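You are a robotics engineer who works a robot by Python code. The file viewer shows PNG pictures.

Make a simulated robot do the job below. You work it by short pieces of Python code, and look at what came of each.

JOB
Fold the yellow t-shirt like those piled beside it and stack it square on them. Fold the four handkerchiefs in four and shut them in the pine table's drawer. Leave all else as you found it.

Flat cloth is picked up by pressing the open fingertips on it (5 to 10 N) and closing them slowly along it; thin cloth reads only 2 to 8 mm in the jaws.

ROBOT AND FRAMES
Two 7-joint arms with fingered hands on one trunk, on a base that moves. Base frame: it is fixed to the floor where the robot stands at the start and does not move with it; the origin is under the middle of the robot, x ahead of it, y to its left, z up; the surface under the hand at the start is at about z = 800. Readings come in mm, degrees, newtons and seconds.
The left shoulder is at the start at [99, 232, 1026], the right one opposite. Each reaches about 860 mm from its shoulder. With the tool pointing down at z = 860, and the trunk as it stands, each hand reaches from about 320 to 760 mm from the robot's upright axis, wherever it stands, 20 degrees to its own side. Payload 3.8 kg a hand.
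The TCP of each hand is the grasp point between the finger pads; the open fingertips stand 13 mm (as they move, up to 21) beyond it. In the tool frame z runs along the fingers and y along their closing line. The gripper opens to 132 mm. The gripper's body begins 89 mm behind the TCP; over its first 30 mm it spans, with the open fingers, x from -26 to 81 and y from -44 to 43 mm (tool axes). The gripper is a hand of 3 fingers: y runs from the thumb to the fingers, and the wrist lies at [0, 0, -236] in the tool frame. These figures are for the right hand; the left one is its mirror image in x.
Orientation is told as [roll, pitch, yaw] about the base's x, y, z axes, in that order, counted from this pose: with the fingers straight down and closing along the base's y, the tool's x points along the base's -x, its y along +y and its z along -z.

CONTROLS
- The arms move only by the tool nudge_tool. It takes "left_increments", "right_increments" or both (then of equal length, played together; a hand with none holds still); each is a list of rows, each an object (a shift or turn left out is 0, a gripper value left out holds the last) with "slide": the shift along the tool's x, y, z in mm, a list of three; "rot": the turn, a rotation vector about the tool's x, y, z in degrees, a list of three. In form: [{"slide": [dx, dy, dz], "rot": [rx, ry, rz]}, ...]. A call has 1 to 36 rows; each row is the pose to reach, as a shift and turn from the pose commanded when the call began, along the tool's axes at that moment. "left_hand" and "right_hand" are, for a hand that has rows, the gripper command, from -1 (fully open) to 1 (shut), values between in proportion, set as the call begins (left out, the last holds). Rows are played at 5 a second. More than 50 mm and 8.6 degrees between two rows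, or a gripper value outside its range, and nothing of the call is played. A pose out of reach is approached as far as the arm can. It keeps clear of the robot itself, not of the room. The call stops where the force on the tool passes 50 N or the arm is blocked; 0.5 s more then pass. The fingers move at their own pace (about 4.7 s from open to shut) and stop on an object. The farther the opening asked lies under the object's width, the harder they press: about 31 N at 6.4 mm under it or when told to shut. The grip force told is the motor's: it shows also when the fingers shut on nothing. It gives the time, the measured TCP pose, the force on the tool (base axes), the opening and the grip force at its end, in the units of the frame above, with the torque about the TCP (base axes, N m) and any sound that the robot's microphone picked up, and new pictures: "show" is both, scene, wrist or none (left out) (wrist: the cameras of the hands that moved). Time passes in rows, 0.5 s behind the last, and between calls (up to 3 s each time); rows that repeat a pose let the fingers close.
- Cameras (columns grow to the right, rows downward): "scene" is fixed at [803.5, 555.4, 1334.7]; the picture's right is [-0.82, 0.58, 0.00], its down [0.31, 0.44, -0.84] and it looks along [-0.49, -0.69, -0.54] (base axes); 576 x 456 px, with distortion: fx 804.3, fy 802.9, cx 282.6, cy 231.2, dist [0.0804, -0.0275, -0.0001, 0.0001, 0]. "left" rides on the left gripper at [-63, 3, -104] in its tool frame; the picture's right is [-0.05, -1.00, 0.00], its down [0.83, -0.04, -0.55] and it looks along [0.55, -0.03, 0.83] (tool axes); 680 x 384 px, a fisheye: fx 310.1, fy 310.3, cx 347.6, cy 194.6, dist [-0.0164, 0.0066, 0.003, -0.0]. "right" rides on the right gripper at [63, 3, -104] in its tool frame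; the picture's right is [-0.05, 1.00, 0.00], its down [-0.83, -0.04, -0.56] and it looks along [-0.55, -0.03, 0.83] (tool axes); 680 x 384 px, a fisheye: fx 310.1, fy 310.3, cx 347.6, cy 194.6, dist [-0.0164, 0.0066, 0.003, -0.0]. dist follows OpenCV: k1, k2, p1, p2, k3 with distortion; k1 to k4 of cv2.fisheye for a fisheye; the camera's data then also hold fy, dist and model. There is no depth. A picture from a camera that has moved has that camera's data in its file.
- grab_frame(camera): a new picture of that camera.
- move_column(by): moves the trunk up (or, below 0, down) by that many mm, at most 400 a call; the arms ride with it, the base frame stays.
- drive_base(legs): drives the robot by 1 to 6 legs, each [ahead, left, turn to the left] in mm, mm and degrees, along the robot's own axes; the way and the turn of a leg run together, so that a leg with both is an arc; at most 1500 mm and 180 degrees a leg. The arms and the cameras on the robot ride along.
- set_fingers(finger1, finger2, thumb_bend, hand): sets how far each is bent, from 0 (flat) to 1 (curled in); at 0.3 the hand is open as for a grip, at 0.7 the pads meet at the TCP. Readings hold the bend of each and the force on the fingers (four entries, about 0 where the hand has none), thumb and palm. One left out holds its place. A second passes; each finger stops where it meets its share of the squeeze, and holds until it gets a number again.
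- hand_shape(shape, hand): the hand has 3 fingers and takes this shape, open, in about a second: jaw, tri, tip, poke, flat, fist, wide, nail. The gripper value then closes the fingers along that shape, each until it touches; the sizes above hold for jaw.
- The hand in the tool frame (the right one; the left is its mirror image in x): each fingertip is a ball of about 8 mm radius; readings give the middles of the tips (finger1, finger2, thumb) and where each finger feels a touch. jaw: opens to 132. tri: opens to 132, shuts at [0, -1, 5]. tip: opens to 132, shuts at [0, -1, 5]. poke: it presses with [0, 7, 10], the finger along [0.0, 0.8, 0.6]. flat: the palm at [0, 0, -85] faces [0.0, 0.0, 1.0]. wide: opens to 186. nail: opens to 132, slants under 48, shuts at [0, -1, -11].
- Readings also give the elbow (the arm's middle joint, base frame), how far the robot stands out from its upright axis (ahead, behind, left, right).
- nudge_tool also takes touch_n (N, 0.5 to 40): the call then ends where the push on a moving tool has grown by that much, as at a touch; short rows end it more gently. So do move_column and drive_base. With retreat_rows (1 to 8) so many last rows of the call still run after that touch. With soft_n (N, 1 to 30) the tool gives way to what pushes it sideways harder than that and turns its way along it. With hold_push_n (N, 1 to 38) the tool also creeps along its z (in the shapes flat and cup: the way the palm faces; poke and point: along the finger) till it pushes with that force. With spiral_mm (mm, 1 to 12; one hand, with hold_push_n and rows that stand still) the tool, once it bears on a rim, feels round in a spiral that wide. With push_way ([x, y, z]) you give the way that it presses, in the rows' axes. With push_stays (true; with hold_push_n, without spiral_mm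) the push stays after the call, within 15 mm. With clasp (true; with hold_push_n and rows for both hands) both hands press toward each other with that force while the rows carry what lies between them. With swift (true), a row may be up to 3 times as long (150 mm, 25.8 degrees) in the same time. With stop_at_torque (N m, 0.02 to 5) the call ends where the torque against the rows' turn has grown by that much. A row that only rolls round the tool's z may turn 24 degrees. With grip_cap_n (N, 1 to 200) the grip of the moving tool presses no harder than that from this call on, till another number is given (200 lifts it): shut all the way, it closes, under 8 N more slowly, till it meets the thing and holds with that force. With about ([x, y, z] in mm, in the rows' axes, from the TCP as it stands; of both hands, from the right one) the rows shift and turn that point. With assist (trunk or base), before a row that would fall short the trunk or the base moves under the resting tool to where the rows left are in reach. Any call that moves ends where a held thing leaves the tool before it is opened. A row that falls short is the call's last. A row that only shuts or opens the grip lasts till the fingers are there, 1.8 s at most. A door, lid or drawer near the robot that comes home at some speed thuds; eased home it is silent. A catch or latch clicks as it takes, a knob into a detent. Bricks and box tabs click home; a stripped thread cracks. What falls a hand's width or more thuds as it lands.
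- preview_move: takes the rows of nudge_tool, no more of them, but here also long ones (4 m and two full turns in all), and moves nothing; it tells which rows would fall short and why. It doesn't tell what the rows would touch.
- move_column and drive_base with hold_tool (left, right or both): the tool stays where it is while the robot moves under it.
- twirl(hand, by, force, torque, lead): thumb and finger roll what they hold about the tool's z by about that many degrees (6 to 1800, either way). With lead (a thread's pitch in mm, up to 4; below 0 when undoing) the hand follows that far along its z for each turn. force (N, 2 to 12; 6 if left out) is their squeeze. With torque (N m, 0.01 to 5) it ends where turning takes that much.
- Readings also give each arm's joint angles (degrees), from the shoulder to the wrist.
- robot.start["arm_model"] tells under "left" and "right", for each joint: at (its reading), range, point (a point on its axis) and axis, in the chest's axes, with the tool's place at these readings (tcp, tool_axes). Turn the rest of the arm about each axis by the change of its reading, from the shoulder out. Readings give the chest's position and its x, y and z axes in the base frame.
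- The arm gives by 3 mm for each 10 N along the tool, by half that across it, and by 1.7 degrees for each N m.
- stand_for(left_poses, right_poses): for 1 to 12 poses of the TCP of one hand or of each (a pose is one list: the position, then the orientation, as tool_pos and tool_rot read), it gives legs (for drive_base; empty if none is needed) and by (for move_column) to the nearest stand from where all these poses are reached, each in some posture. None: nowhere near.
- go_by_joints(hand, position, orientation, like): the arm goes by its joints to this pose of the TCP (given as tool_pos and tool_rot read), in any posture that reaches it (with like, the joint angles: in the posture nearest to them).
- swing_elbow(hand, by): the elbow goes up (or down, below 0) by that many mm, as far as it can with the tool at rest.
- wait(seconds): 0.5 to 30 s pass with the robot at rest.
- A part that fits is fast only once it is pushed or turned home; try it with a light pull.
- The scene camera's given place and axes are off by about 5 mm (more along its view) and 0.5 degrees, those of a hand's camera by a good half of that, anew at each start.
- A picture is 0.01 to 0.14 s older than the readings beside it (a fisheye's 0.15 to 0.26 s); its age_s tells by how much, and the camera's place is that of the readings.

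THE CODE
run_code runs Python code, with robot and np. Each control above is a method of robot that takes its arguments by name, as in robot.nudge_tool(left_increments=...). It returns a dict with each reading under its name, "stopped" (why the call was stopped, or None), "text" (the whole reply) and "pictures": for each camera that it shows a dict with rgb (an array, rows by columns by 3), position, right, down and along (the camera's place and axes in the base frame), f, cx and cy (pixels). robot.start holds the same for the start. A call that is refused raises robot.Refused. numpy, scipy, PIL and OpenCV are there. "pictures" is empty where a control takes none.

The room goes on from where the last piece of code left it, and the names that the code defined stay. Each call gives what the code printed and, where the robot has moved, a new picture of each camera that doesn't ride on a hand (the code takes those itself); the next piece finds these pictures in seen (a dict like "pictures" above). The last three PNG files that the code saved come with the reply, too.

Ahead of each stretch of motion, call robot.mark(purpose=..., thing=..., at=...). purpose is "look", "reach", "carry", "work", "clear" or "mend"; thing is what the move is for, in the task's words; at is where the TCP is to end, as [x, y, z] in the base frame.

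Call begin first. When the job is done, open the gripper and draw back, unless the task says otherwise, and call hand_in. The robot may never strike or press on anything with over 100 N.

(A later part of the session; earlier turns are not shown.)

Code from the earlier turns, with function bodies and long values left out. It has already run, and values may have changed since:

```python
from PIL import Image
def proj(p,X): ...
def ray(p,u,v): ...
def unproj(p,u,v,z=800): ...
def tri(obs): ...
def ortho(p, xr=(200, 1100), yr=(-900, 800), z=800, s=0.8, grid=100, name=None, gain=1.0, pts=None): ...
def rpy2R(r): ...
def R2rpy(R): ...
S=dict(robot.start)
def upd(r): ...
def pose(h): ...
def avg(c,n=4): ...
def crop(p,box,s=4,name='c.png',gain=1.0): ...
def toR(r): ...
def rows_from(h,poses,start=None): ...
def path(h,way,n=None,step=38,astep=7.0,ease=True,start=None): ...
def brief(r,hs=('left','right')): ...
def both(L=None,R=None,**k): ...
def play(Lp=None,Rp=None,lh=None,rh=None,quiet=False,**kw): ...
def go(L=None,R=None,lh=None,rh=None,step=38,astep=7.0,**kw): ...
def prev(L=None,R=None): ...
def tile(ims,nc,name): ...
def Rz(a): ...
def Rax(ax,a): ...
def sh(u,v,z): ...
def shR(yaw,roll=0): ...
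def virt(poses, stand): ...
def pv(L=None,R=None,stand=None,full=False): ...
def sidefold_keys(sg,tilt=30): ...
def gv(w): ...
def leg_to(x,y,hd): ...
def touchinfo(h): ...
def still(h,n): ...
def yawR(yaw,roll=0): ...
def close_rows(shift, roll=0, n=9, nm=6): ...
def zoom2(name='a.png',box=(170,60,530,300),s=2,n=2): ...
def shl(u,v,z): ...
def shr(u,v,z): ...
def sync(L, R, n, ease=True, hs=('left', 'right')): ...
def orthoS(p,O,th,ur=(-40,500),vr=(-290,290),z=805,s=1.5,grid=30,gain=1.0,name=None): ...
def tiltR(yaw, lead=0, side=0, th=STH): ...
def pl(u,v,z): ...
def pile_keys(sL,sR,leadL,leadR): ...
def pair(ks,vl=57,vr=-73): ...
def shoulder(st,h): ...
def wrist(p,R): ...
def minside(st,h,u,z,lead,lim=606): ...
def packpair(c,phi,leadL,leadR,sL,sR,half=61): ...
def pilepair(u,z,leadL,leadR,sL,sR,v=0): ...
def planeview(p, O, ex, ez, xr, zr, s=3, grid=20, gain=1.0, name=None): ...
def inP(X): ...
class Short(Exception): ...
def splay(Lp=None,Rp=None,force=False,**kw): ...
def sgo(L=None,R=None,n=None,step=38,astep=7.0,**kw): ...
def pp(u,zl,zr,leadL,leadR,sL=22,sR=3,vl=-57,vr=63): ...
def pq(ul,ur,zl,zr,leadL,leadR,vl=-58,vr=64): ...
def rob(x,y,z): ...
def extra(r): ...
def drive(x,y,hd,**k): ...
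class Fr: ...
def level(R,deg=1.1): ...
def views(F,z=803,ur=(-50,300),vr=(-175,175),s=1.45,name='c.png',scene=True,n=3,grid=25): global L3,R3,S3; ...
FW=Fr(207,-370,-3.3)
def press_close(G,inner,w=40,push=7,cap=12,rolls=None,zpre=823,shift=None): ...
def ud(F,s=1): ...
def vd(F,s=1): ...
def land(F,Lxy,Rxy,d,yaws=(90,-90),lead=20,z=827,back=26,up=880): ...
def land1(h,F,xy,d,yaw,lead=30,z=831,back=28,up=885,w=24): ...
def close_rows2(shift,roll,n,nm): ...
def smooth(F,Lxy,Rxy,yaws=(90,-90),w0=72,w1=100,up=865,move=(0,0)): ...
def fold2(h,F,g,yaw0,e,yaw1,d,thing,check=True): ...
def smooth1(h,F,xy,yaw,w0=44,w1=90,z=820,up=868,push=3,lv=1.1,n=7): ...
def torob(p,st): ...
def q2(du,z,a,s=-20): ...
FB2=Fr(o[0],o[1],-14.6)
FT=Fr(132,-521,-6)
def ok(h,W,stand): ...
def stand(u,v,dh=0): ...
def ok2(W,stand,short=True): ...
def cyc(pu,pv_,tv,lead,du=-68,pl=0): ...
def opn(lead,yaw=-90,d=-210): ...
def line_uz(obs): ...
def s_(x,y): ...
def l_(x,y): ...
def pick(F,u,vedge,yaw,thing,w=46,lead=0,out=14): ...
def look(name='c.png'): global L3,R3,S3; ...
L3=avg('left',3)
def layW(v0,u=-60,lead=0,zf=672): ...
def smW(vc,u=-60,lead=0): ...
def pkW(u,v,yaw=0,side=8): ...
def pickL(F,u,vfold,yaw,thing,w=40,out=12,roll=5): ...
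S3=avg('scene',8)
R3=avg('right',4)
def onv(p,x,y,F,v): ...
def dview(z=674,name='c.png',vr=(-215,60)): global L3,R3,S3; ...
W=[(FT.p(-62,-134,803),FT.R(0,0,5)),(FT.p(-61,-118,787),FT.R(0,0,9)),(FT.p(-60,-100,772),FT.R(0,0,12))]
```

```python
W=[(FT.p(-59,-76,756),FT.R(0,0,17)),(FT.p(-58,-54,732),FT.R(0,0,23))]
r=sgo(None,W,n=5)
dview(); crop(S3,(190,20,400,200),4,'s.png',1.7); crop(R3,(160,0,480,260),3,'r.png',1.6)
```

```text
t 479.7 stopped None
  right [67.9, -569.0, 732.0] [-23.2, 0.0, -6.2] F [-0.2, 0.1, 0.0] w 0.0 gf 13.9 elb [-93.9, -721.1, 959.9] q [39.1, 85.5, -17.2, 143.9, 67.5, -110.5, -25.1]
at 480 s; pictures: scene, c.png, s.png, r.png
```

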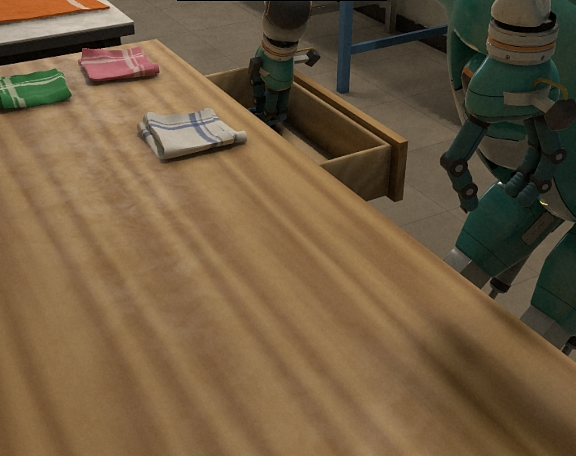

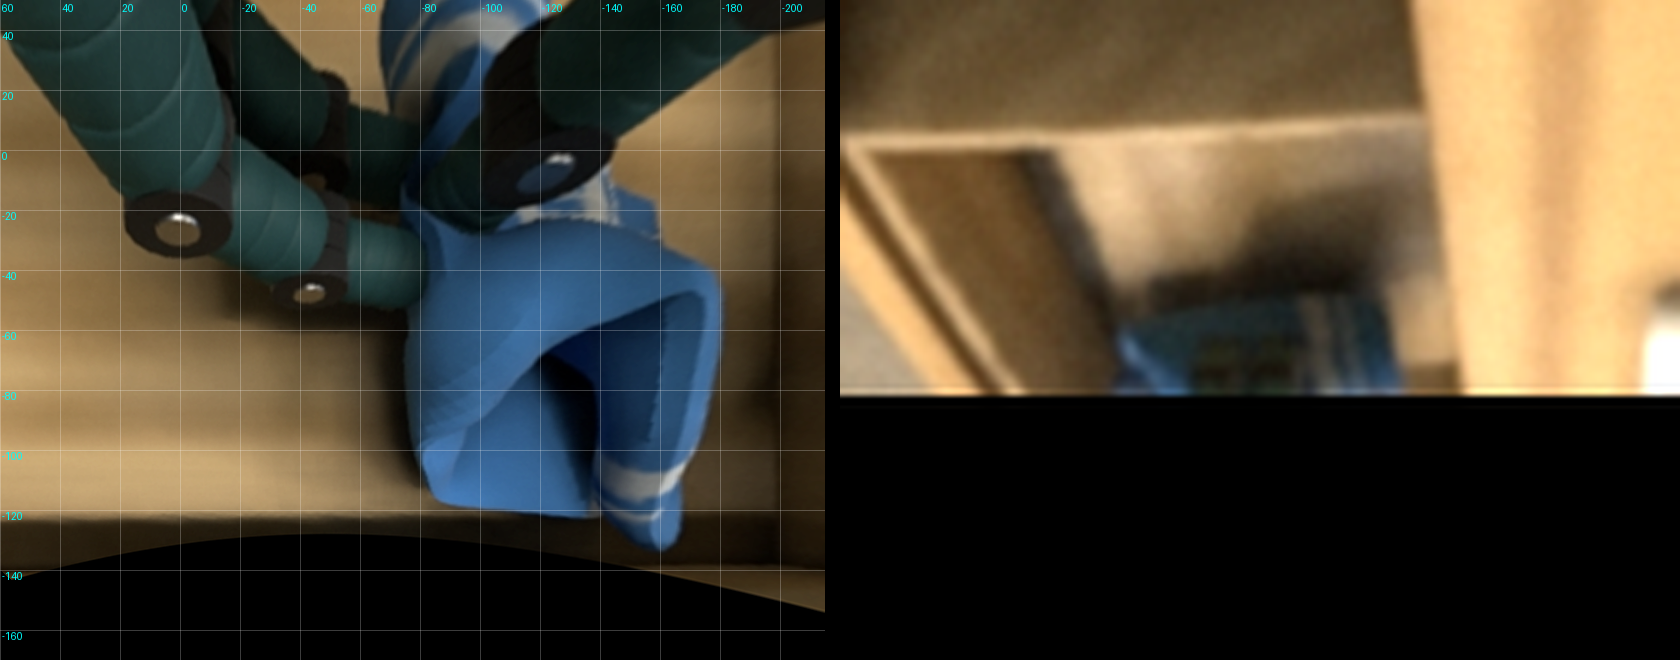

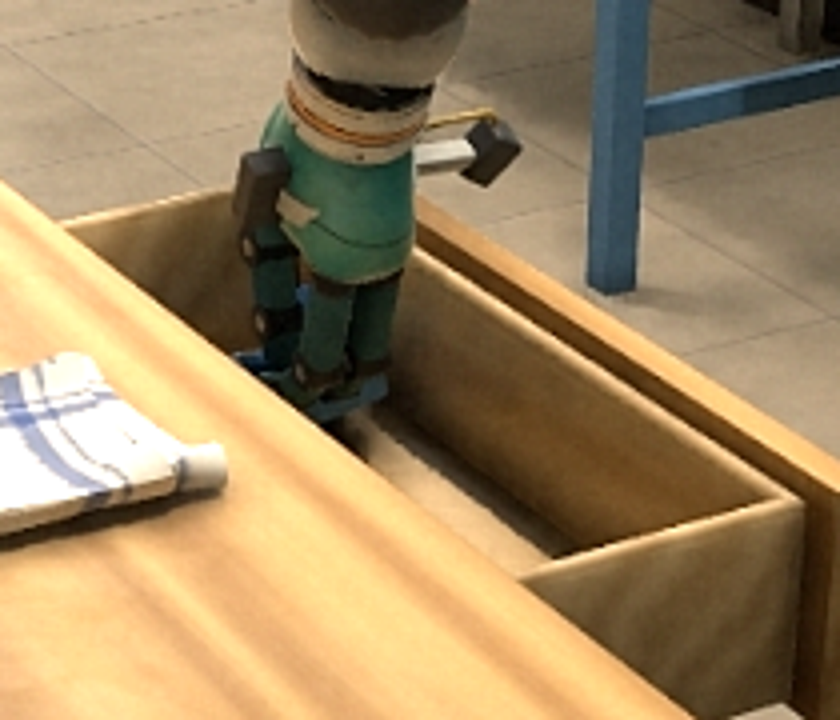

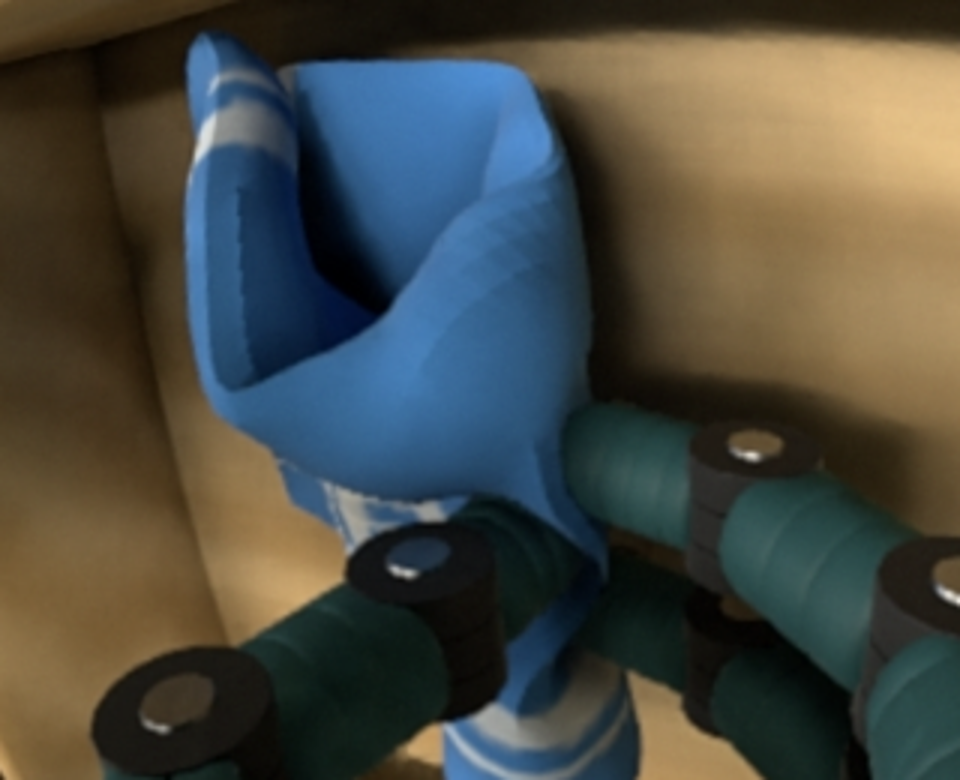

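```python
W=[(FT.p(-56,-36,720),FT.R(0,0,27)),(FT.p(-54,-20,706),FT.R(0,0,30))]
r=sgo(None,W,n=5)
dview(); crop(R3,(130,0,480,290),3,'r.png',1.6)
```

```text
t 481.2 stopped None
  right [76.6, -534.9, 705.9] [-29.8, 0.0, -6.1] F [0.0, 0.2, 0.1] w 0.0 gf 14.3 elb [-18.0, -695.0, 944.0] q [65.8, 78.5, -52.9, 142.8, 62.6, -115.1, -10.8]
at 481 s; pictures: scene, c.png, r.png
```

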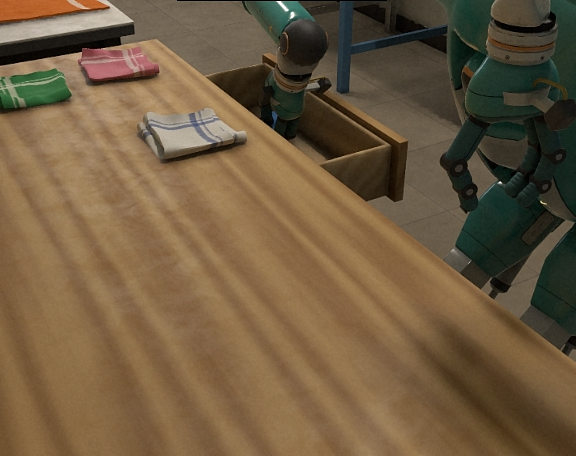

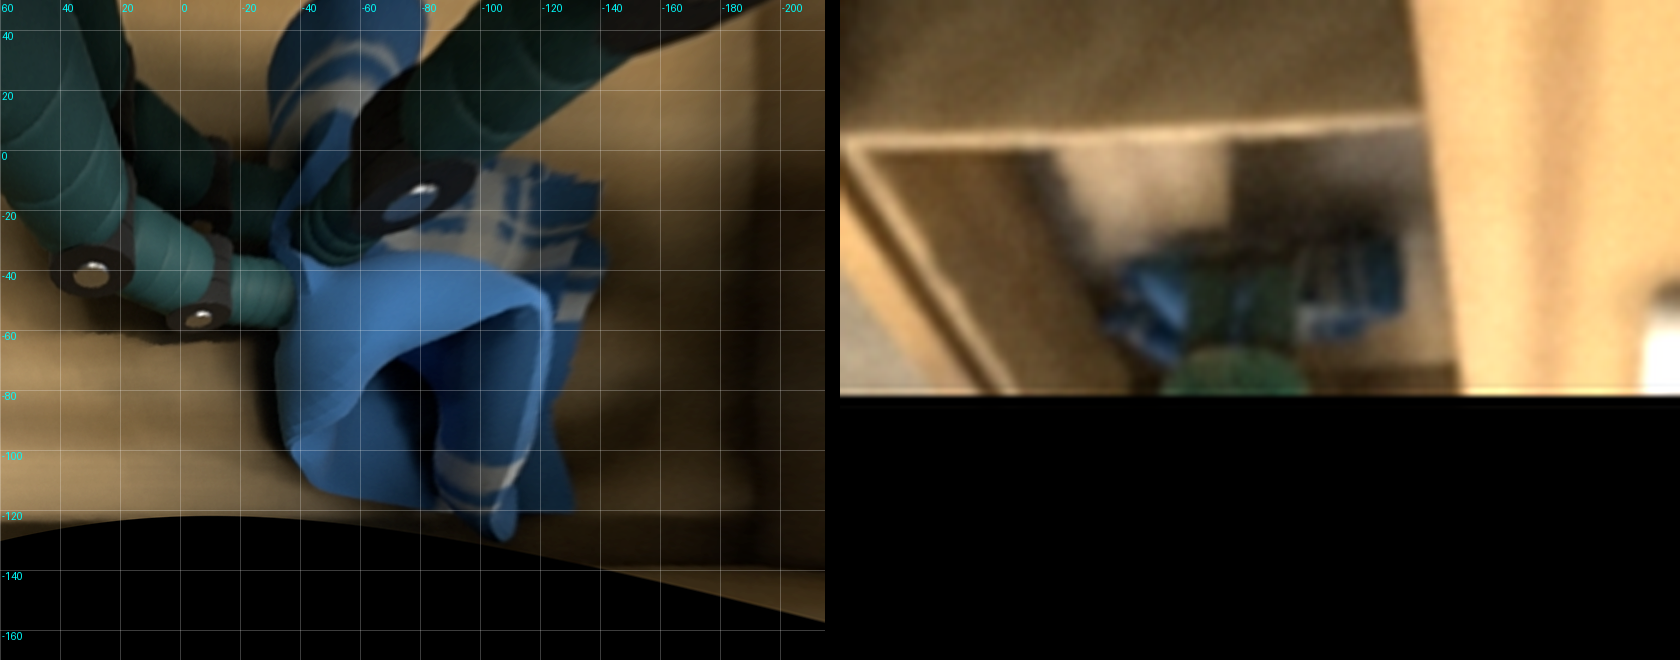

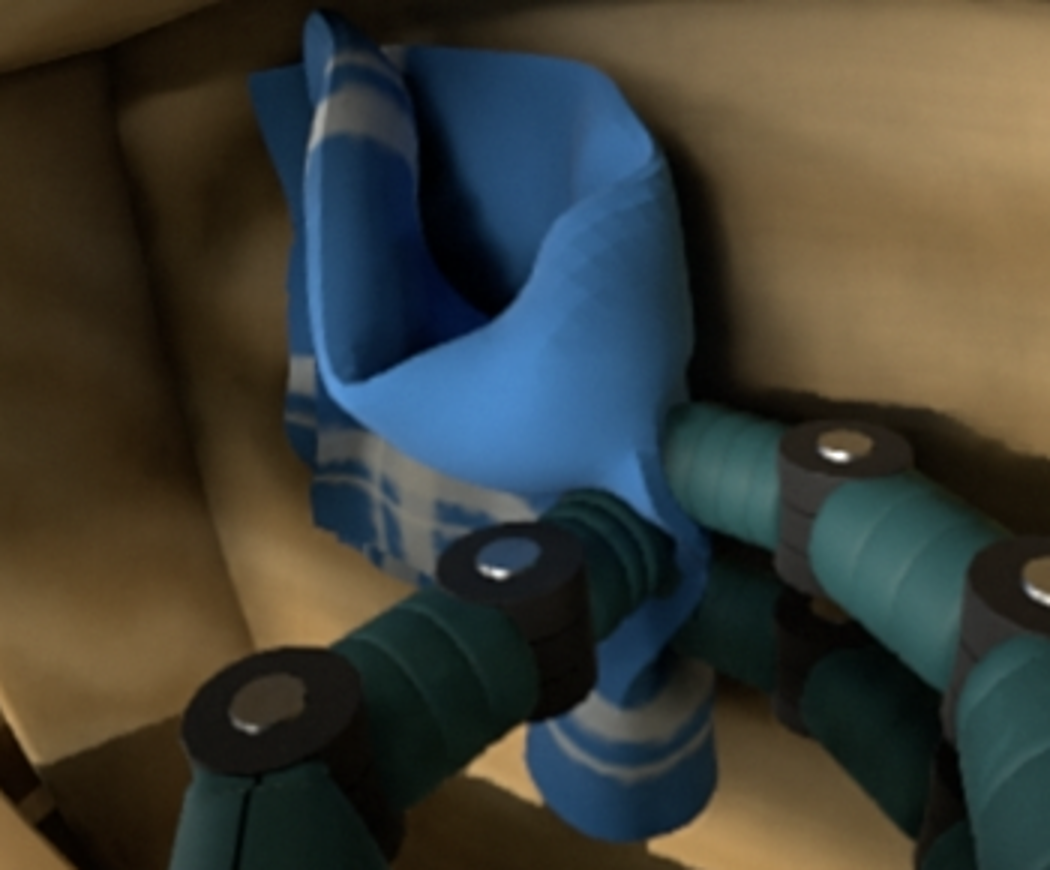

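```python
for lead in (0,4,8):
    W=[(FT.p(-54,-22,702),FT.R(0,lead/2,15)),(FT.p(-54,-24,697),FT.R(0,lead,0)),(FT.p(-54,-26,686),FT.R(0,lead,0)),(FT.p(-54,-55,686),FT.R(0,lead,0)),(FT.p(-56,-60,780),FT.R(0,lead,0))]
    pv(None,W)
```

```text
None every row is in reach
None every row is in reach
None every row is in reach
at 481 s; pictures: scene
```

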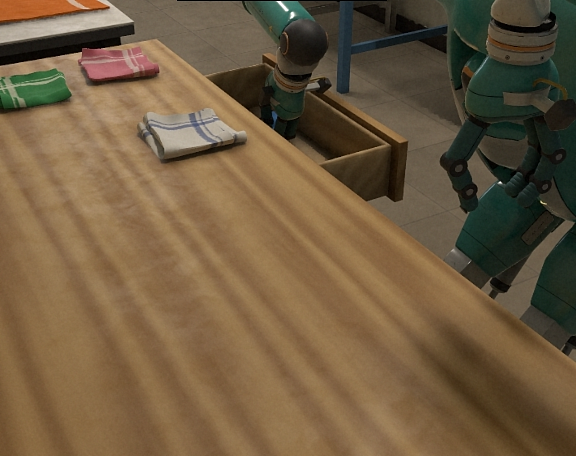

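```python
r=sgo(None,[(FT.p(-54,-22,702),FT.R(0,0,15)),(FT.p(-54,-24,697),level(FT.R(0),1.1))],n=6,quiet=True)
r=upd(robot.nudge_tool(right_increments=still('right',5),hold_push_n=3)); brief(r,['right'])
print(S['right_finger forces'])
robot.mark(purpose='clear',thing='blue handkerchief: let go and draw flat',at=[float(x) for x in FT.p(-56,-50,775)])
r=upd(robot.nudge_tool(right_increments=[{'slide':[0,float(-21*min(1,(i+1)/9)),0],'rot':[0,0,0]} for i in range(10)],right_hand=gv(50),hold_push_n=2.5)); brief(r,['right'])
p=FT.inv(np.array(S['right_tool_pos']))
r=sgo(None,[(FT.p(p[0],p[1],730),FT.R(0)),(FT.p(-56,-62,775),FT.R(0))],n=5)
dview(); crop(R3,(130,0,550,290),2.5,'r.png',1.6)
```

```text
t 484.0 stopped None
  right [75.6, -539.7, 694.7] [1.0, -0.1, -5.7] F [-0.4, 0.2, 2.5] w 0.0 gf 13.8 elb [-112.0, -716.0, 1088.0] q [49.1, 109.9, -44.3, 138.5, 81.5, -58.2, -35.3]
[0.0, 0.0, 0.0, 0.0, 0.1, 0.1]
t 486.2 stopped None
  right [73.6, -559.9, 690.4] [0.9, -0.1, -5.7] F [0.3, 0.8, 2.1] w 50.2 gf 0.1 elb [-117.0, -713.2, 1101.8] q [47.4, 113.0, -46.0, 136.4, 82.9, -53.8, -39.6]
t 487.6 stopped None
  right [70.0, -577.2, 775.4] [0.2, 0.2, -6.0] F [-0.2, 0.1, 0.1] w 49.3 gf 0.2 elb [-153.9, -676.0, 1183.0] q [54.8, 129.4, -44.8, 137.7, 104.4, -53.4, -53.7]
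at 488 s; pictures: scene, c.png, r.png
```

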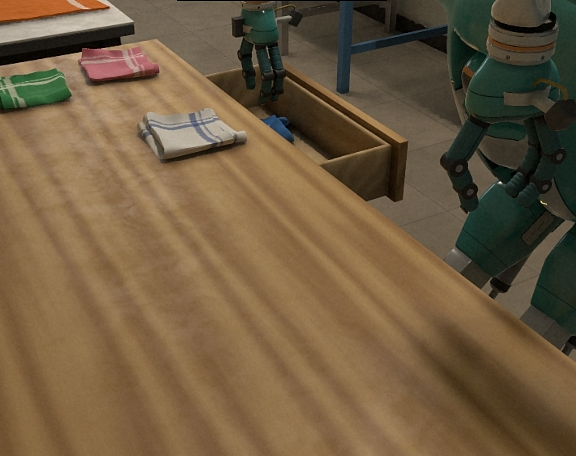

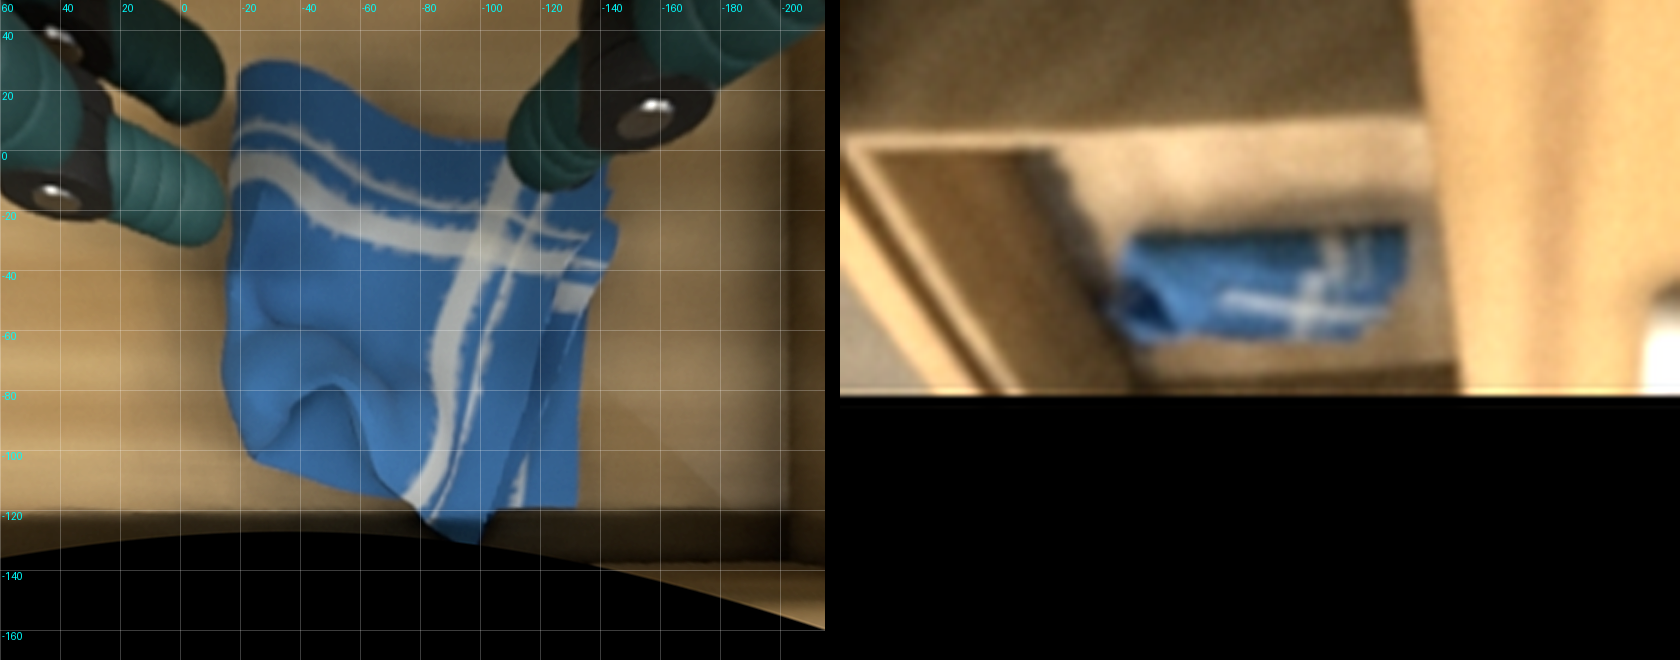

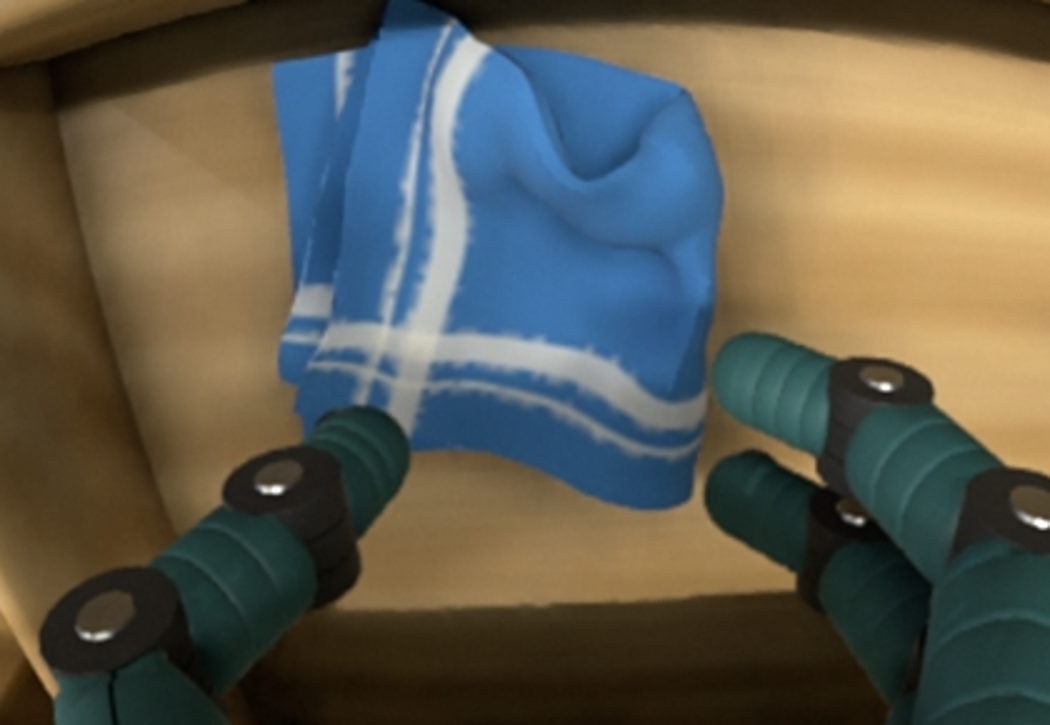

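```python
def stroke(u,vf,w0,w1,lead=0,z=698,up=772,push=3,yaw=0,n=7,end=None):
    """fingers stand at v=vf, thumb strokes toward -v"""
    vt=vf-(w0/2+8); R=level(FT.R(yaw,lead),1.1)
    sgo(None,[(FT.p(u,vt,z+38),R),(FT.p(u,vt,z),R)],n=n,rh=gv(w0),quiet=True)
    r=upd(robot.nudge_tool(right_increments=still('right',4),hold_push_n=push+1)); print(' down',S['right_tool_pos'],S['right_ft_force'])
    m=int((w1-w0)/5.6)+1
    r=upd(robot.nudge_tool(right_increments=[{'slide':[0,float(-(w1-w0)/2*min(1,(i+1)/m)),0],'rot':[0,0,0]} for i in range(m+1)],right_hand=gv(w1),hold_push_n=push)); brief(r,['right'])
    p=FT.inv(np.array(S['right_tool_pos']))
    e=end if end is not None else (p[0],p[1])
    sgo(None,[(FT.p(p[0],p[1],z+35),R),(FT.p(e[0],e[1],up),FT.R(0))],n=5,quiet=True)
robot.mark(purpose='work',thing='blue handkerchief: smooth flat in the drawer',at=[float(x) for x in FT.p(-95,-72,690)])
stroke(-95,-24,38,76,lead=5,end=(-62,-72))
dview(); crop(R3,(130,0,550,290),2.5,'r.png',1.6)
```

```text
down [32.3, -561.0, 694.9] [0.2, 0.6, 0.7]
t 492.5 stopped None
  right [29.9, -580.3, 690.7] [0.7, 4.7, -6.0] F [0.3, 1.1, 2.4] w 76.6 gf 0.0 elb [-128.1, -700.0, 1138.2] q [44.5, 120.3, -50.3, 137.4, 88.4, -48.1, -46.5]
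at 494 s; pictures: scene, c.png, r.png
```

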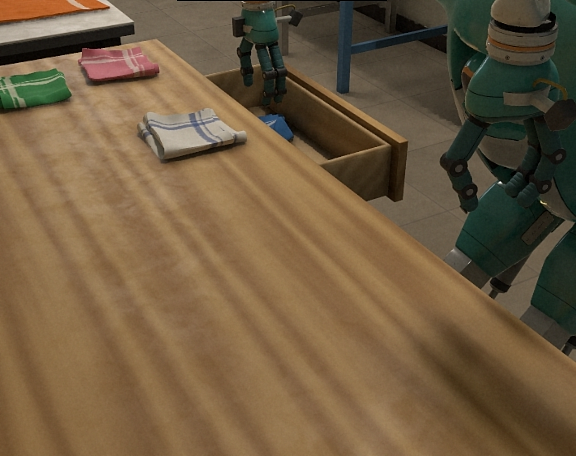

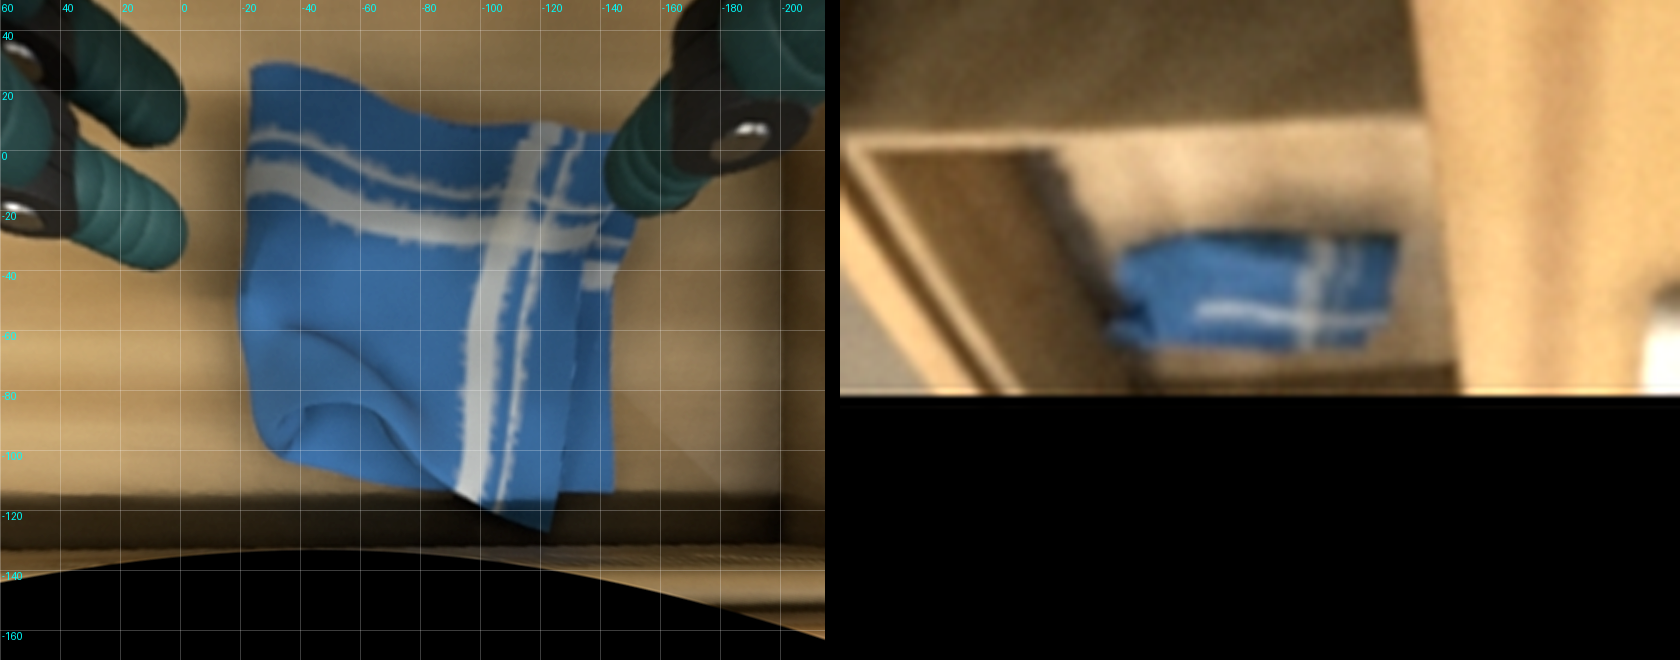

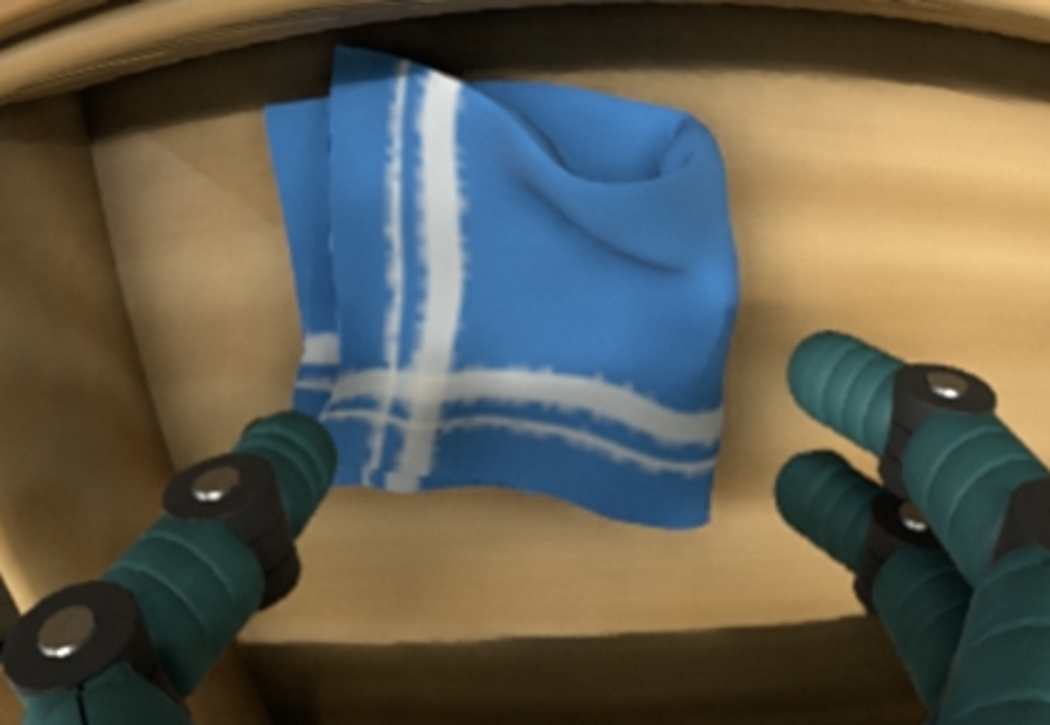

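```python
stroke(-86,-36,34,74,lead=4,z=694,end=(-60,-76),n=6)
dview(); crop(R3,(130,0,550,290),2.5,'r.png',1.6)
```

```text
down [39.7, -571.8, 692.2] [0.0, 0.4, 1.2]
t 498.7 stopped None
  right [37.8, -591.8, 689.4] [1.0, 4.0, -6.0] F [0.2, 1.5, 4.6] w 74.1 gf 0.1 elb [-127.1, -698.9, 1139.9] q [42.5, 120.8, -49.1, 134.7, 90.6, -46.3, -50.0]
at 500 s; pictures: scene, c.png, r.png
```

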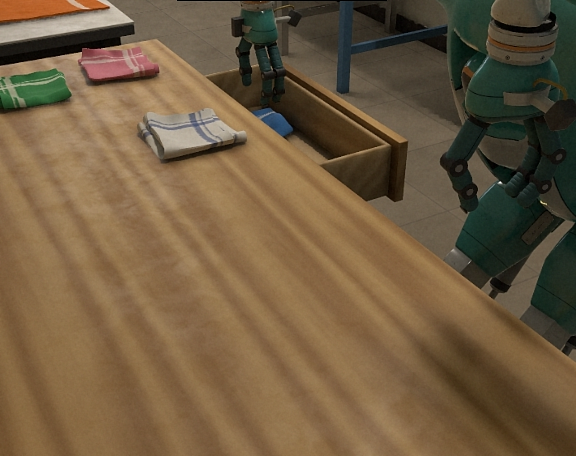

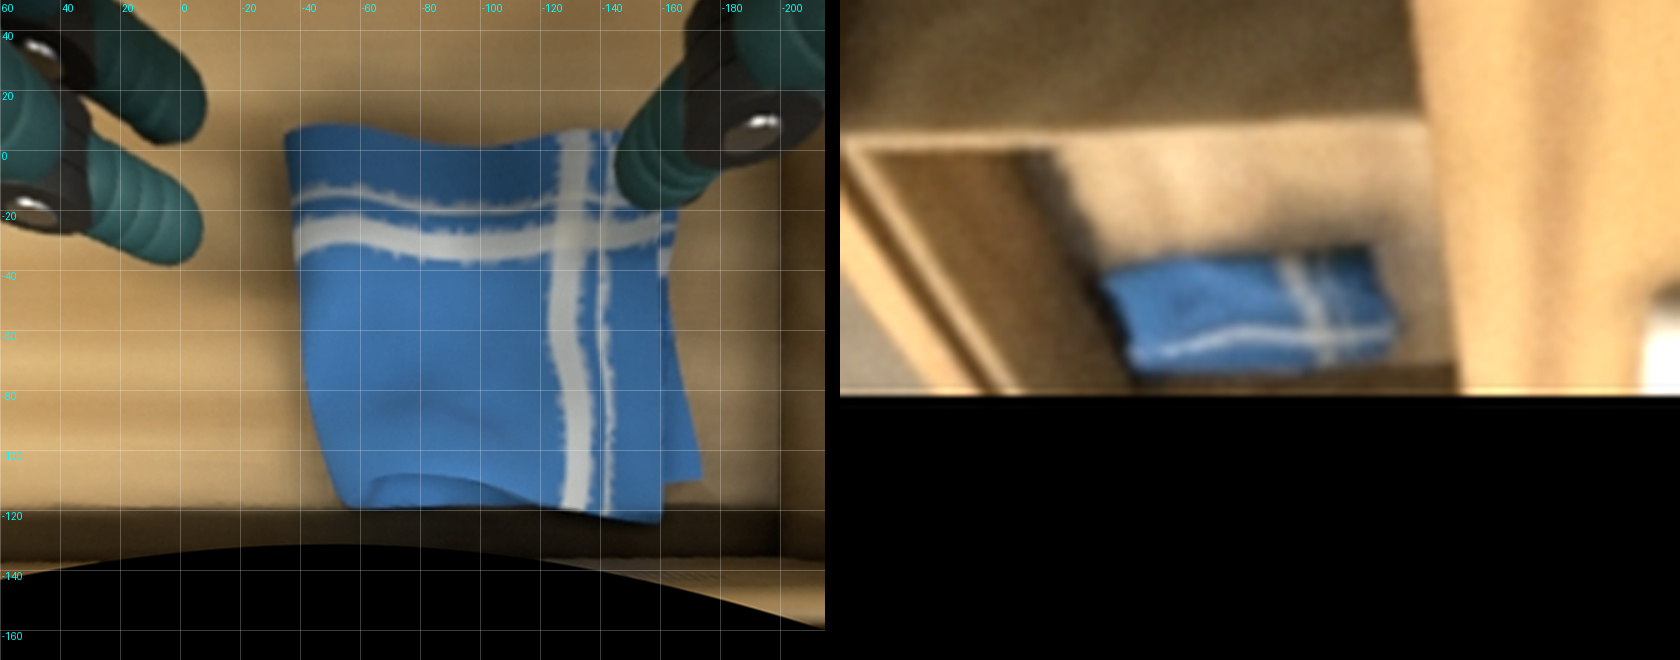

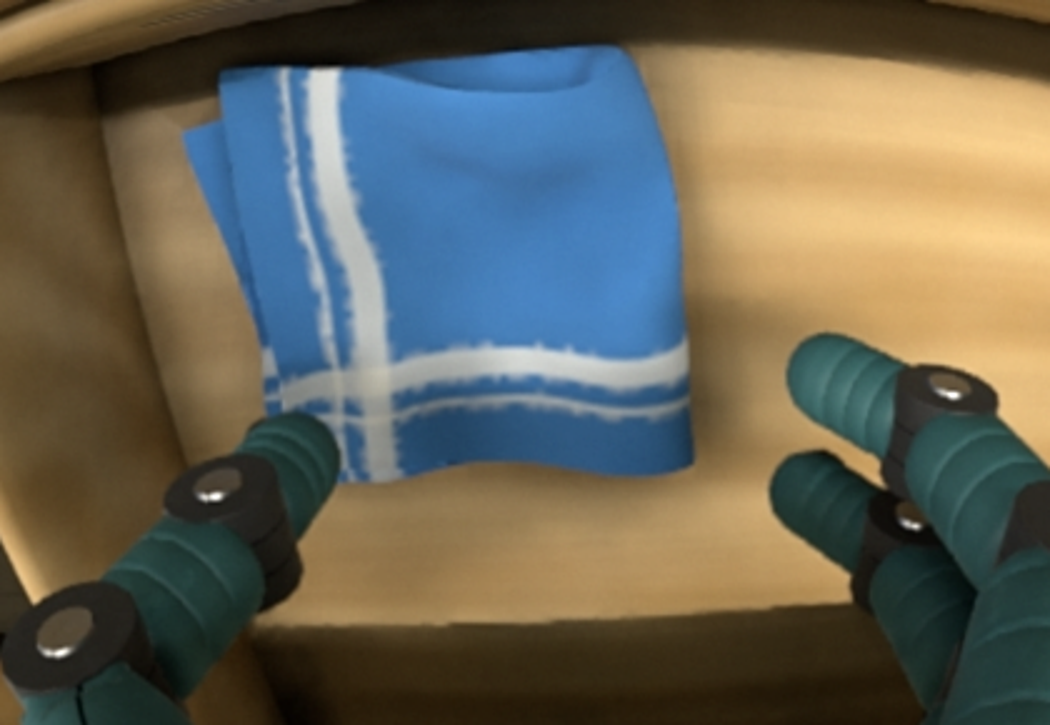

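```python
robot.mark(purpose='reach',thing='white handkerchief: closed side',at=[float(x) for x in FW.p(87,-2,817)])
W=[(FT.p(-55,-74,850),FT.R(0)),(FT.p(20,-20,890),FT.R(0)),(FW.p(80,-30,878),FW.R(-2)),(FW.p(87,-2,864),FW.R(-2))]
r=sgo(None,W,n=15,rh=gv(34))
R3=avg('right',4)
orthoS(R3,FW.O,FW.th,ur=(0,180),vr=(-140,70),z=808,s=4,grid=20,gain=1.2,name='c.png')
S3=avg('scene',4); crop(S3,(110,60,280,190),6,'s.png',1.3)
```

```text
t 503.7 stopped None
  right [294.8, -378.1, 865.5] [0.2, 0.0, -5.5] F [0.0, 0.2, 0.2] w 34.1 gf 0.0 elb [112.2, -606.1, 1035.1] q [108.4, 63.3, -56.7, 101.0, 93.7, -102.5, -27.4]
at 504 s; pictures: scene, c.png, s.png
```

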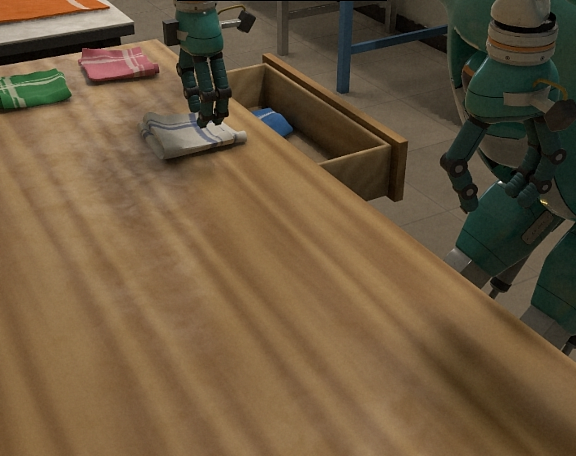

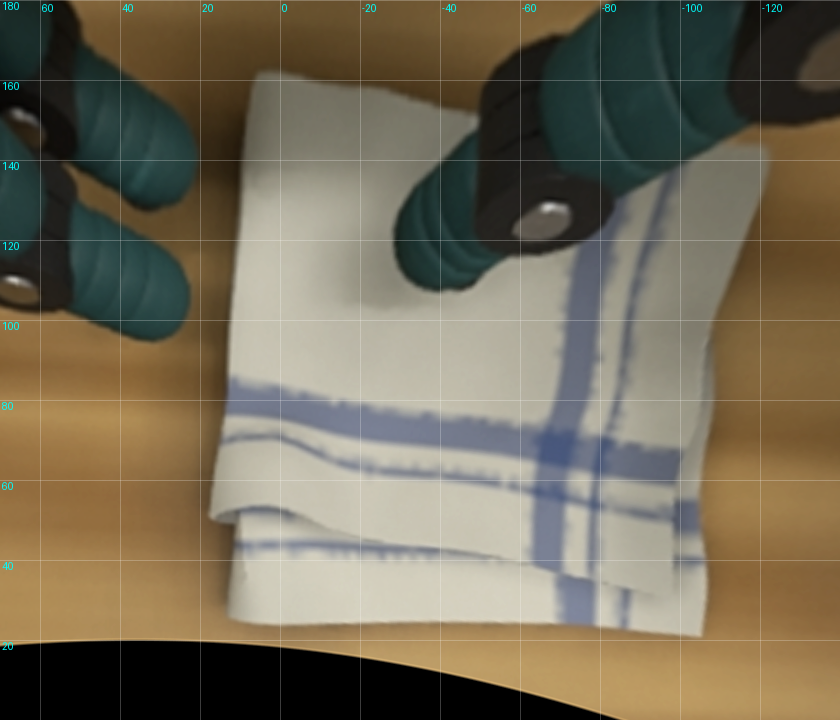

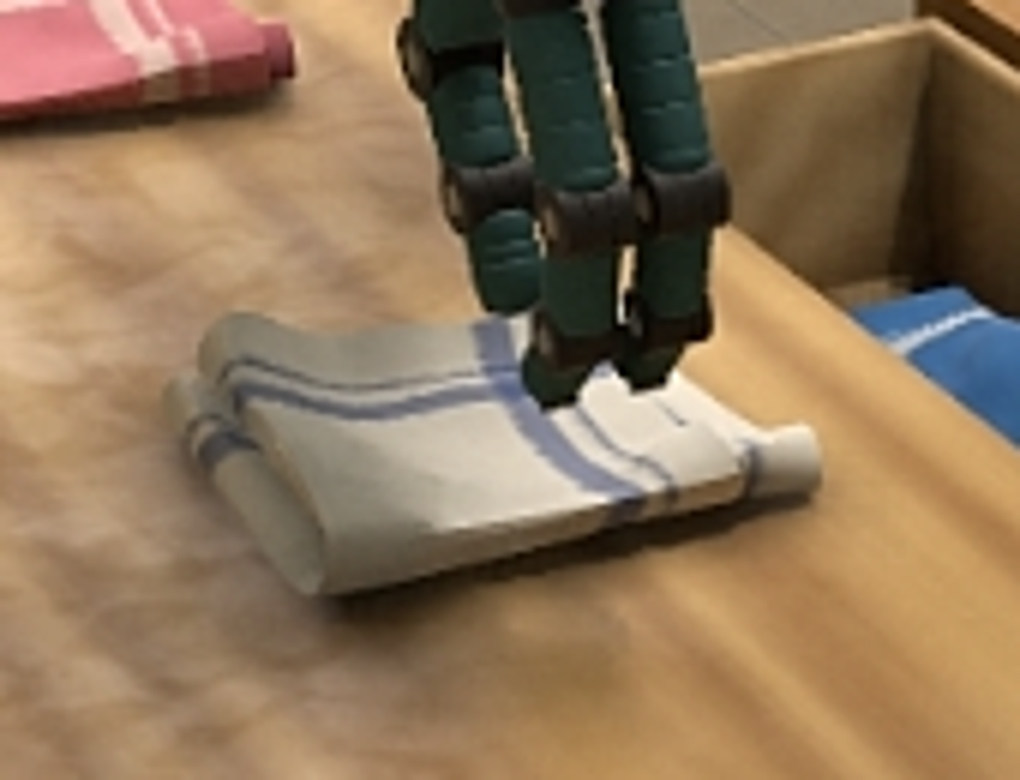

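```python
vt=pickL(FW,89,12,-2,'white handkerchief',w=34,out=12,roll=3)
robot.mark(purpose='carry',thing='white handkerchief: into the drawer',at=[float(x) for x in FT.p(-58,-55,715)])
r=sgo(None,[(FW.p(89,vt-5,850),FW.R(-2,0,4)),(FW.p(89,vt-25,900),FW.R(-2)),(FW.p(85,vt-50,952),FW.R(-2.5))],n=8)
r=upd(robot.wait(seconds=0.5))
R3=avg('right',3); S3=avg('scene',4)
crop(S3,(110,20,300,200),5,'s.png',1.4); crop(R3,(190,0,480,300),3,'r.png',1.2)
```

```text
pressed [296.2, -376.1, 816.6] [0.9, 1.2, 8.0] [0.1, 0.1, -0.02] [6.2, 0.1, 0.0, 0.1, 0.0, 0.0]
t 508.2 stopped None
  right [294.9, -388.4, 817.1] [-4.6, -0.5, -5.0] F [0.4, 2.1, 5.0] w 0.9 gf 0.1 elb [113.9, -605.2, 1013.9] q [104.8, 61.9, -60.1, 102.3, 87.2, -101.2, -27.3]
t 510.6 stopped None
  right [288.7, -439.7, 950.3] [-0.4, 0.3, -5.9] F [0.4, -0.1, 0.1] w 0.0 gf 13.9 elb [78.0, -630.1, 1100.1] q [122.7, 73.5, -64.6, 96.1, 104.5, -106.0, -36.3]
at 513 s; pictures: scene, s.png, r.png
```

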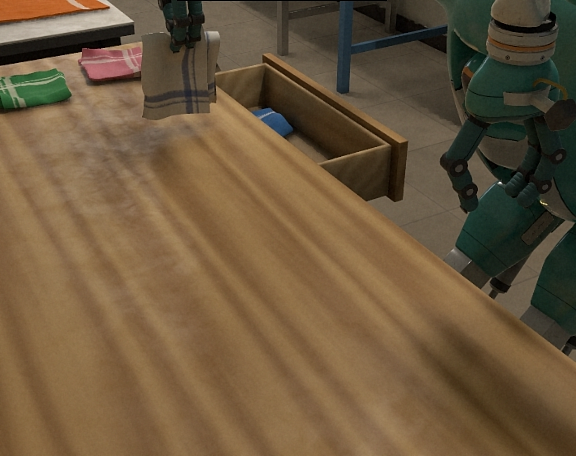

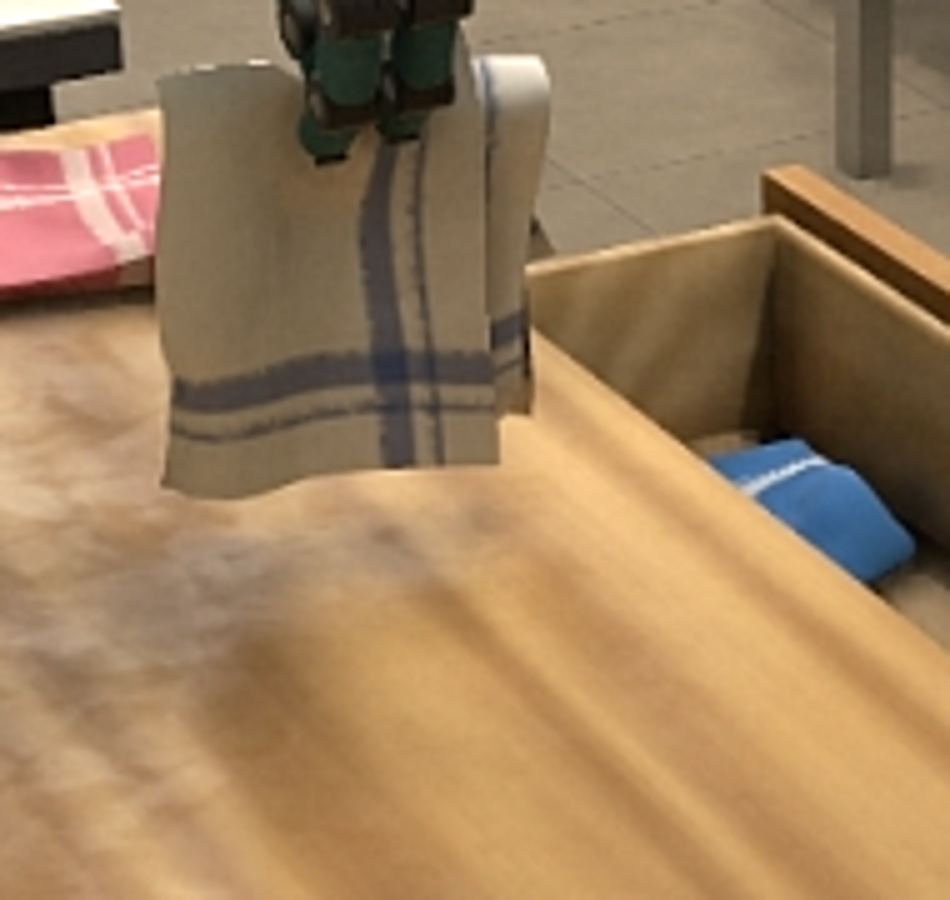

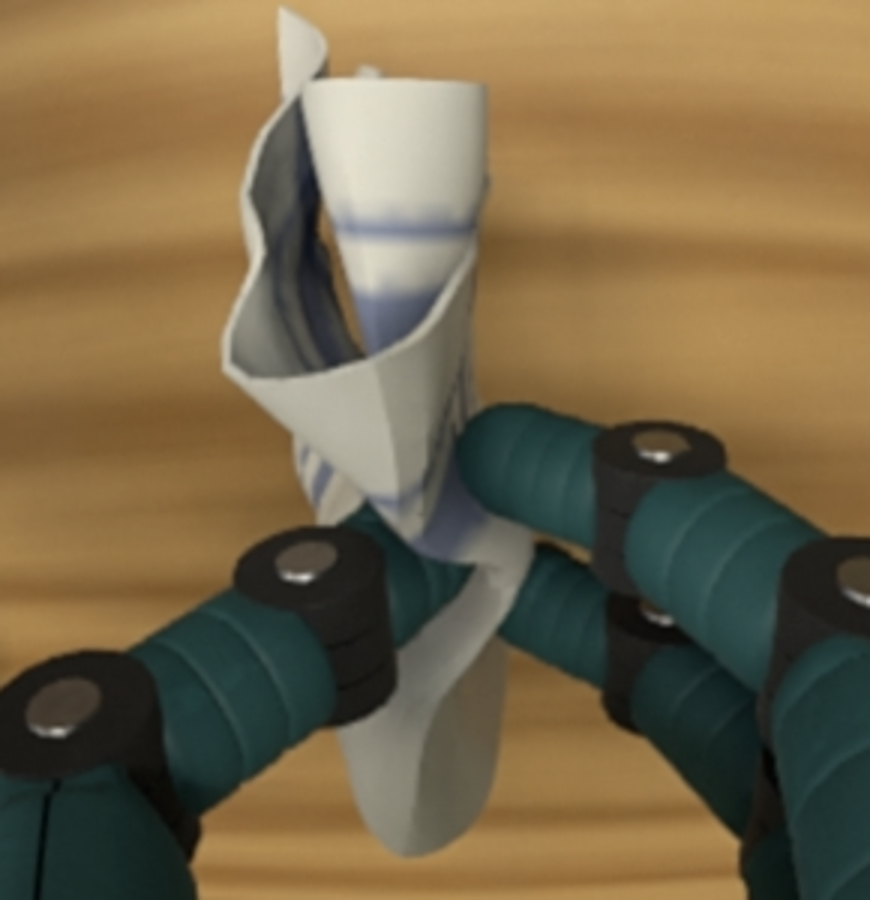

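```python
print(np.round(FT.inv(np.array(S['right_tool_pos'])),1))
pv_=FT.inv(np.array(S['right_tool_pos']))[1]
for nm,a in (('far bottom',(110+165/5,20+487/5)),('near bottom',(110+498/5,20+463/5)),('tips',(110+365/5,20+150/5))):
    print(nm,onv(S3,*a,FT,pv_+14))
W=[(FT.p(90,10,958),FT.R(0)),(FT.p(10,-90,952),FT.R(0)),(FT.p(-52,-150,925),FT.R(0)),(FT.p(-58,-160,865),FT.R(0)),(FT.p(-58,-160,818),FT.R(0,0,2))]
r=sgo(None,W,n=20)
dview(z=690); crop(S3,(190,20,400,200),4,'s.png',1.5)
```

```text
[147.4  97.6 949.9]
far bottom [208.7 111.6 840.3]
near bottom [104.1 111.6 824.8]
tips [139.6 111.6 928.8]
t 517.2 stopped None
  right [56.5, -673.1, 817.5] [-1.8, 0.2, -6.1] F [0.2, 0.2, 0.2] w 0.0 gf 14.1 elb [-231.1, -691.9, 1127.9] q [106.0, 133.1, -86.4, 126.9, 102.2, -74.9, -72.7]
at 518 s; pictures: scene, c.png, s.png
```

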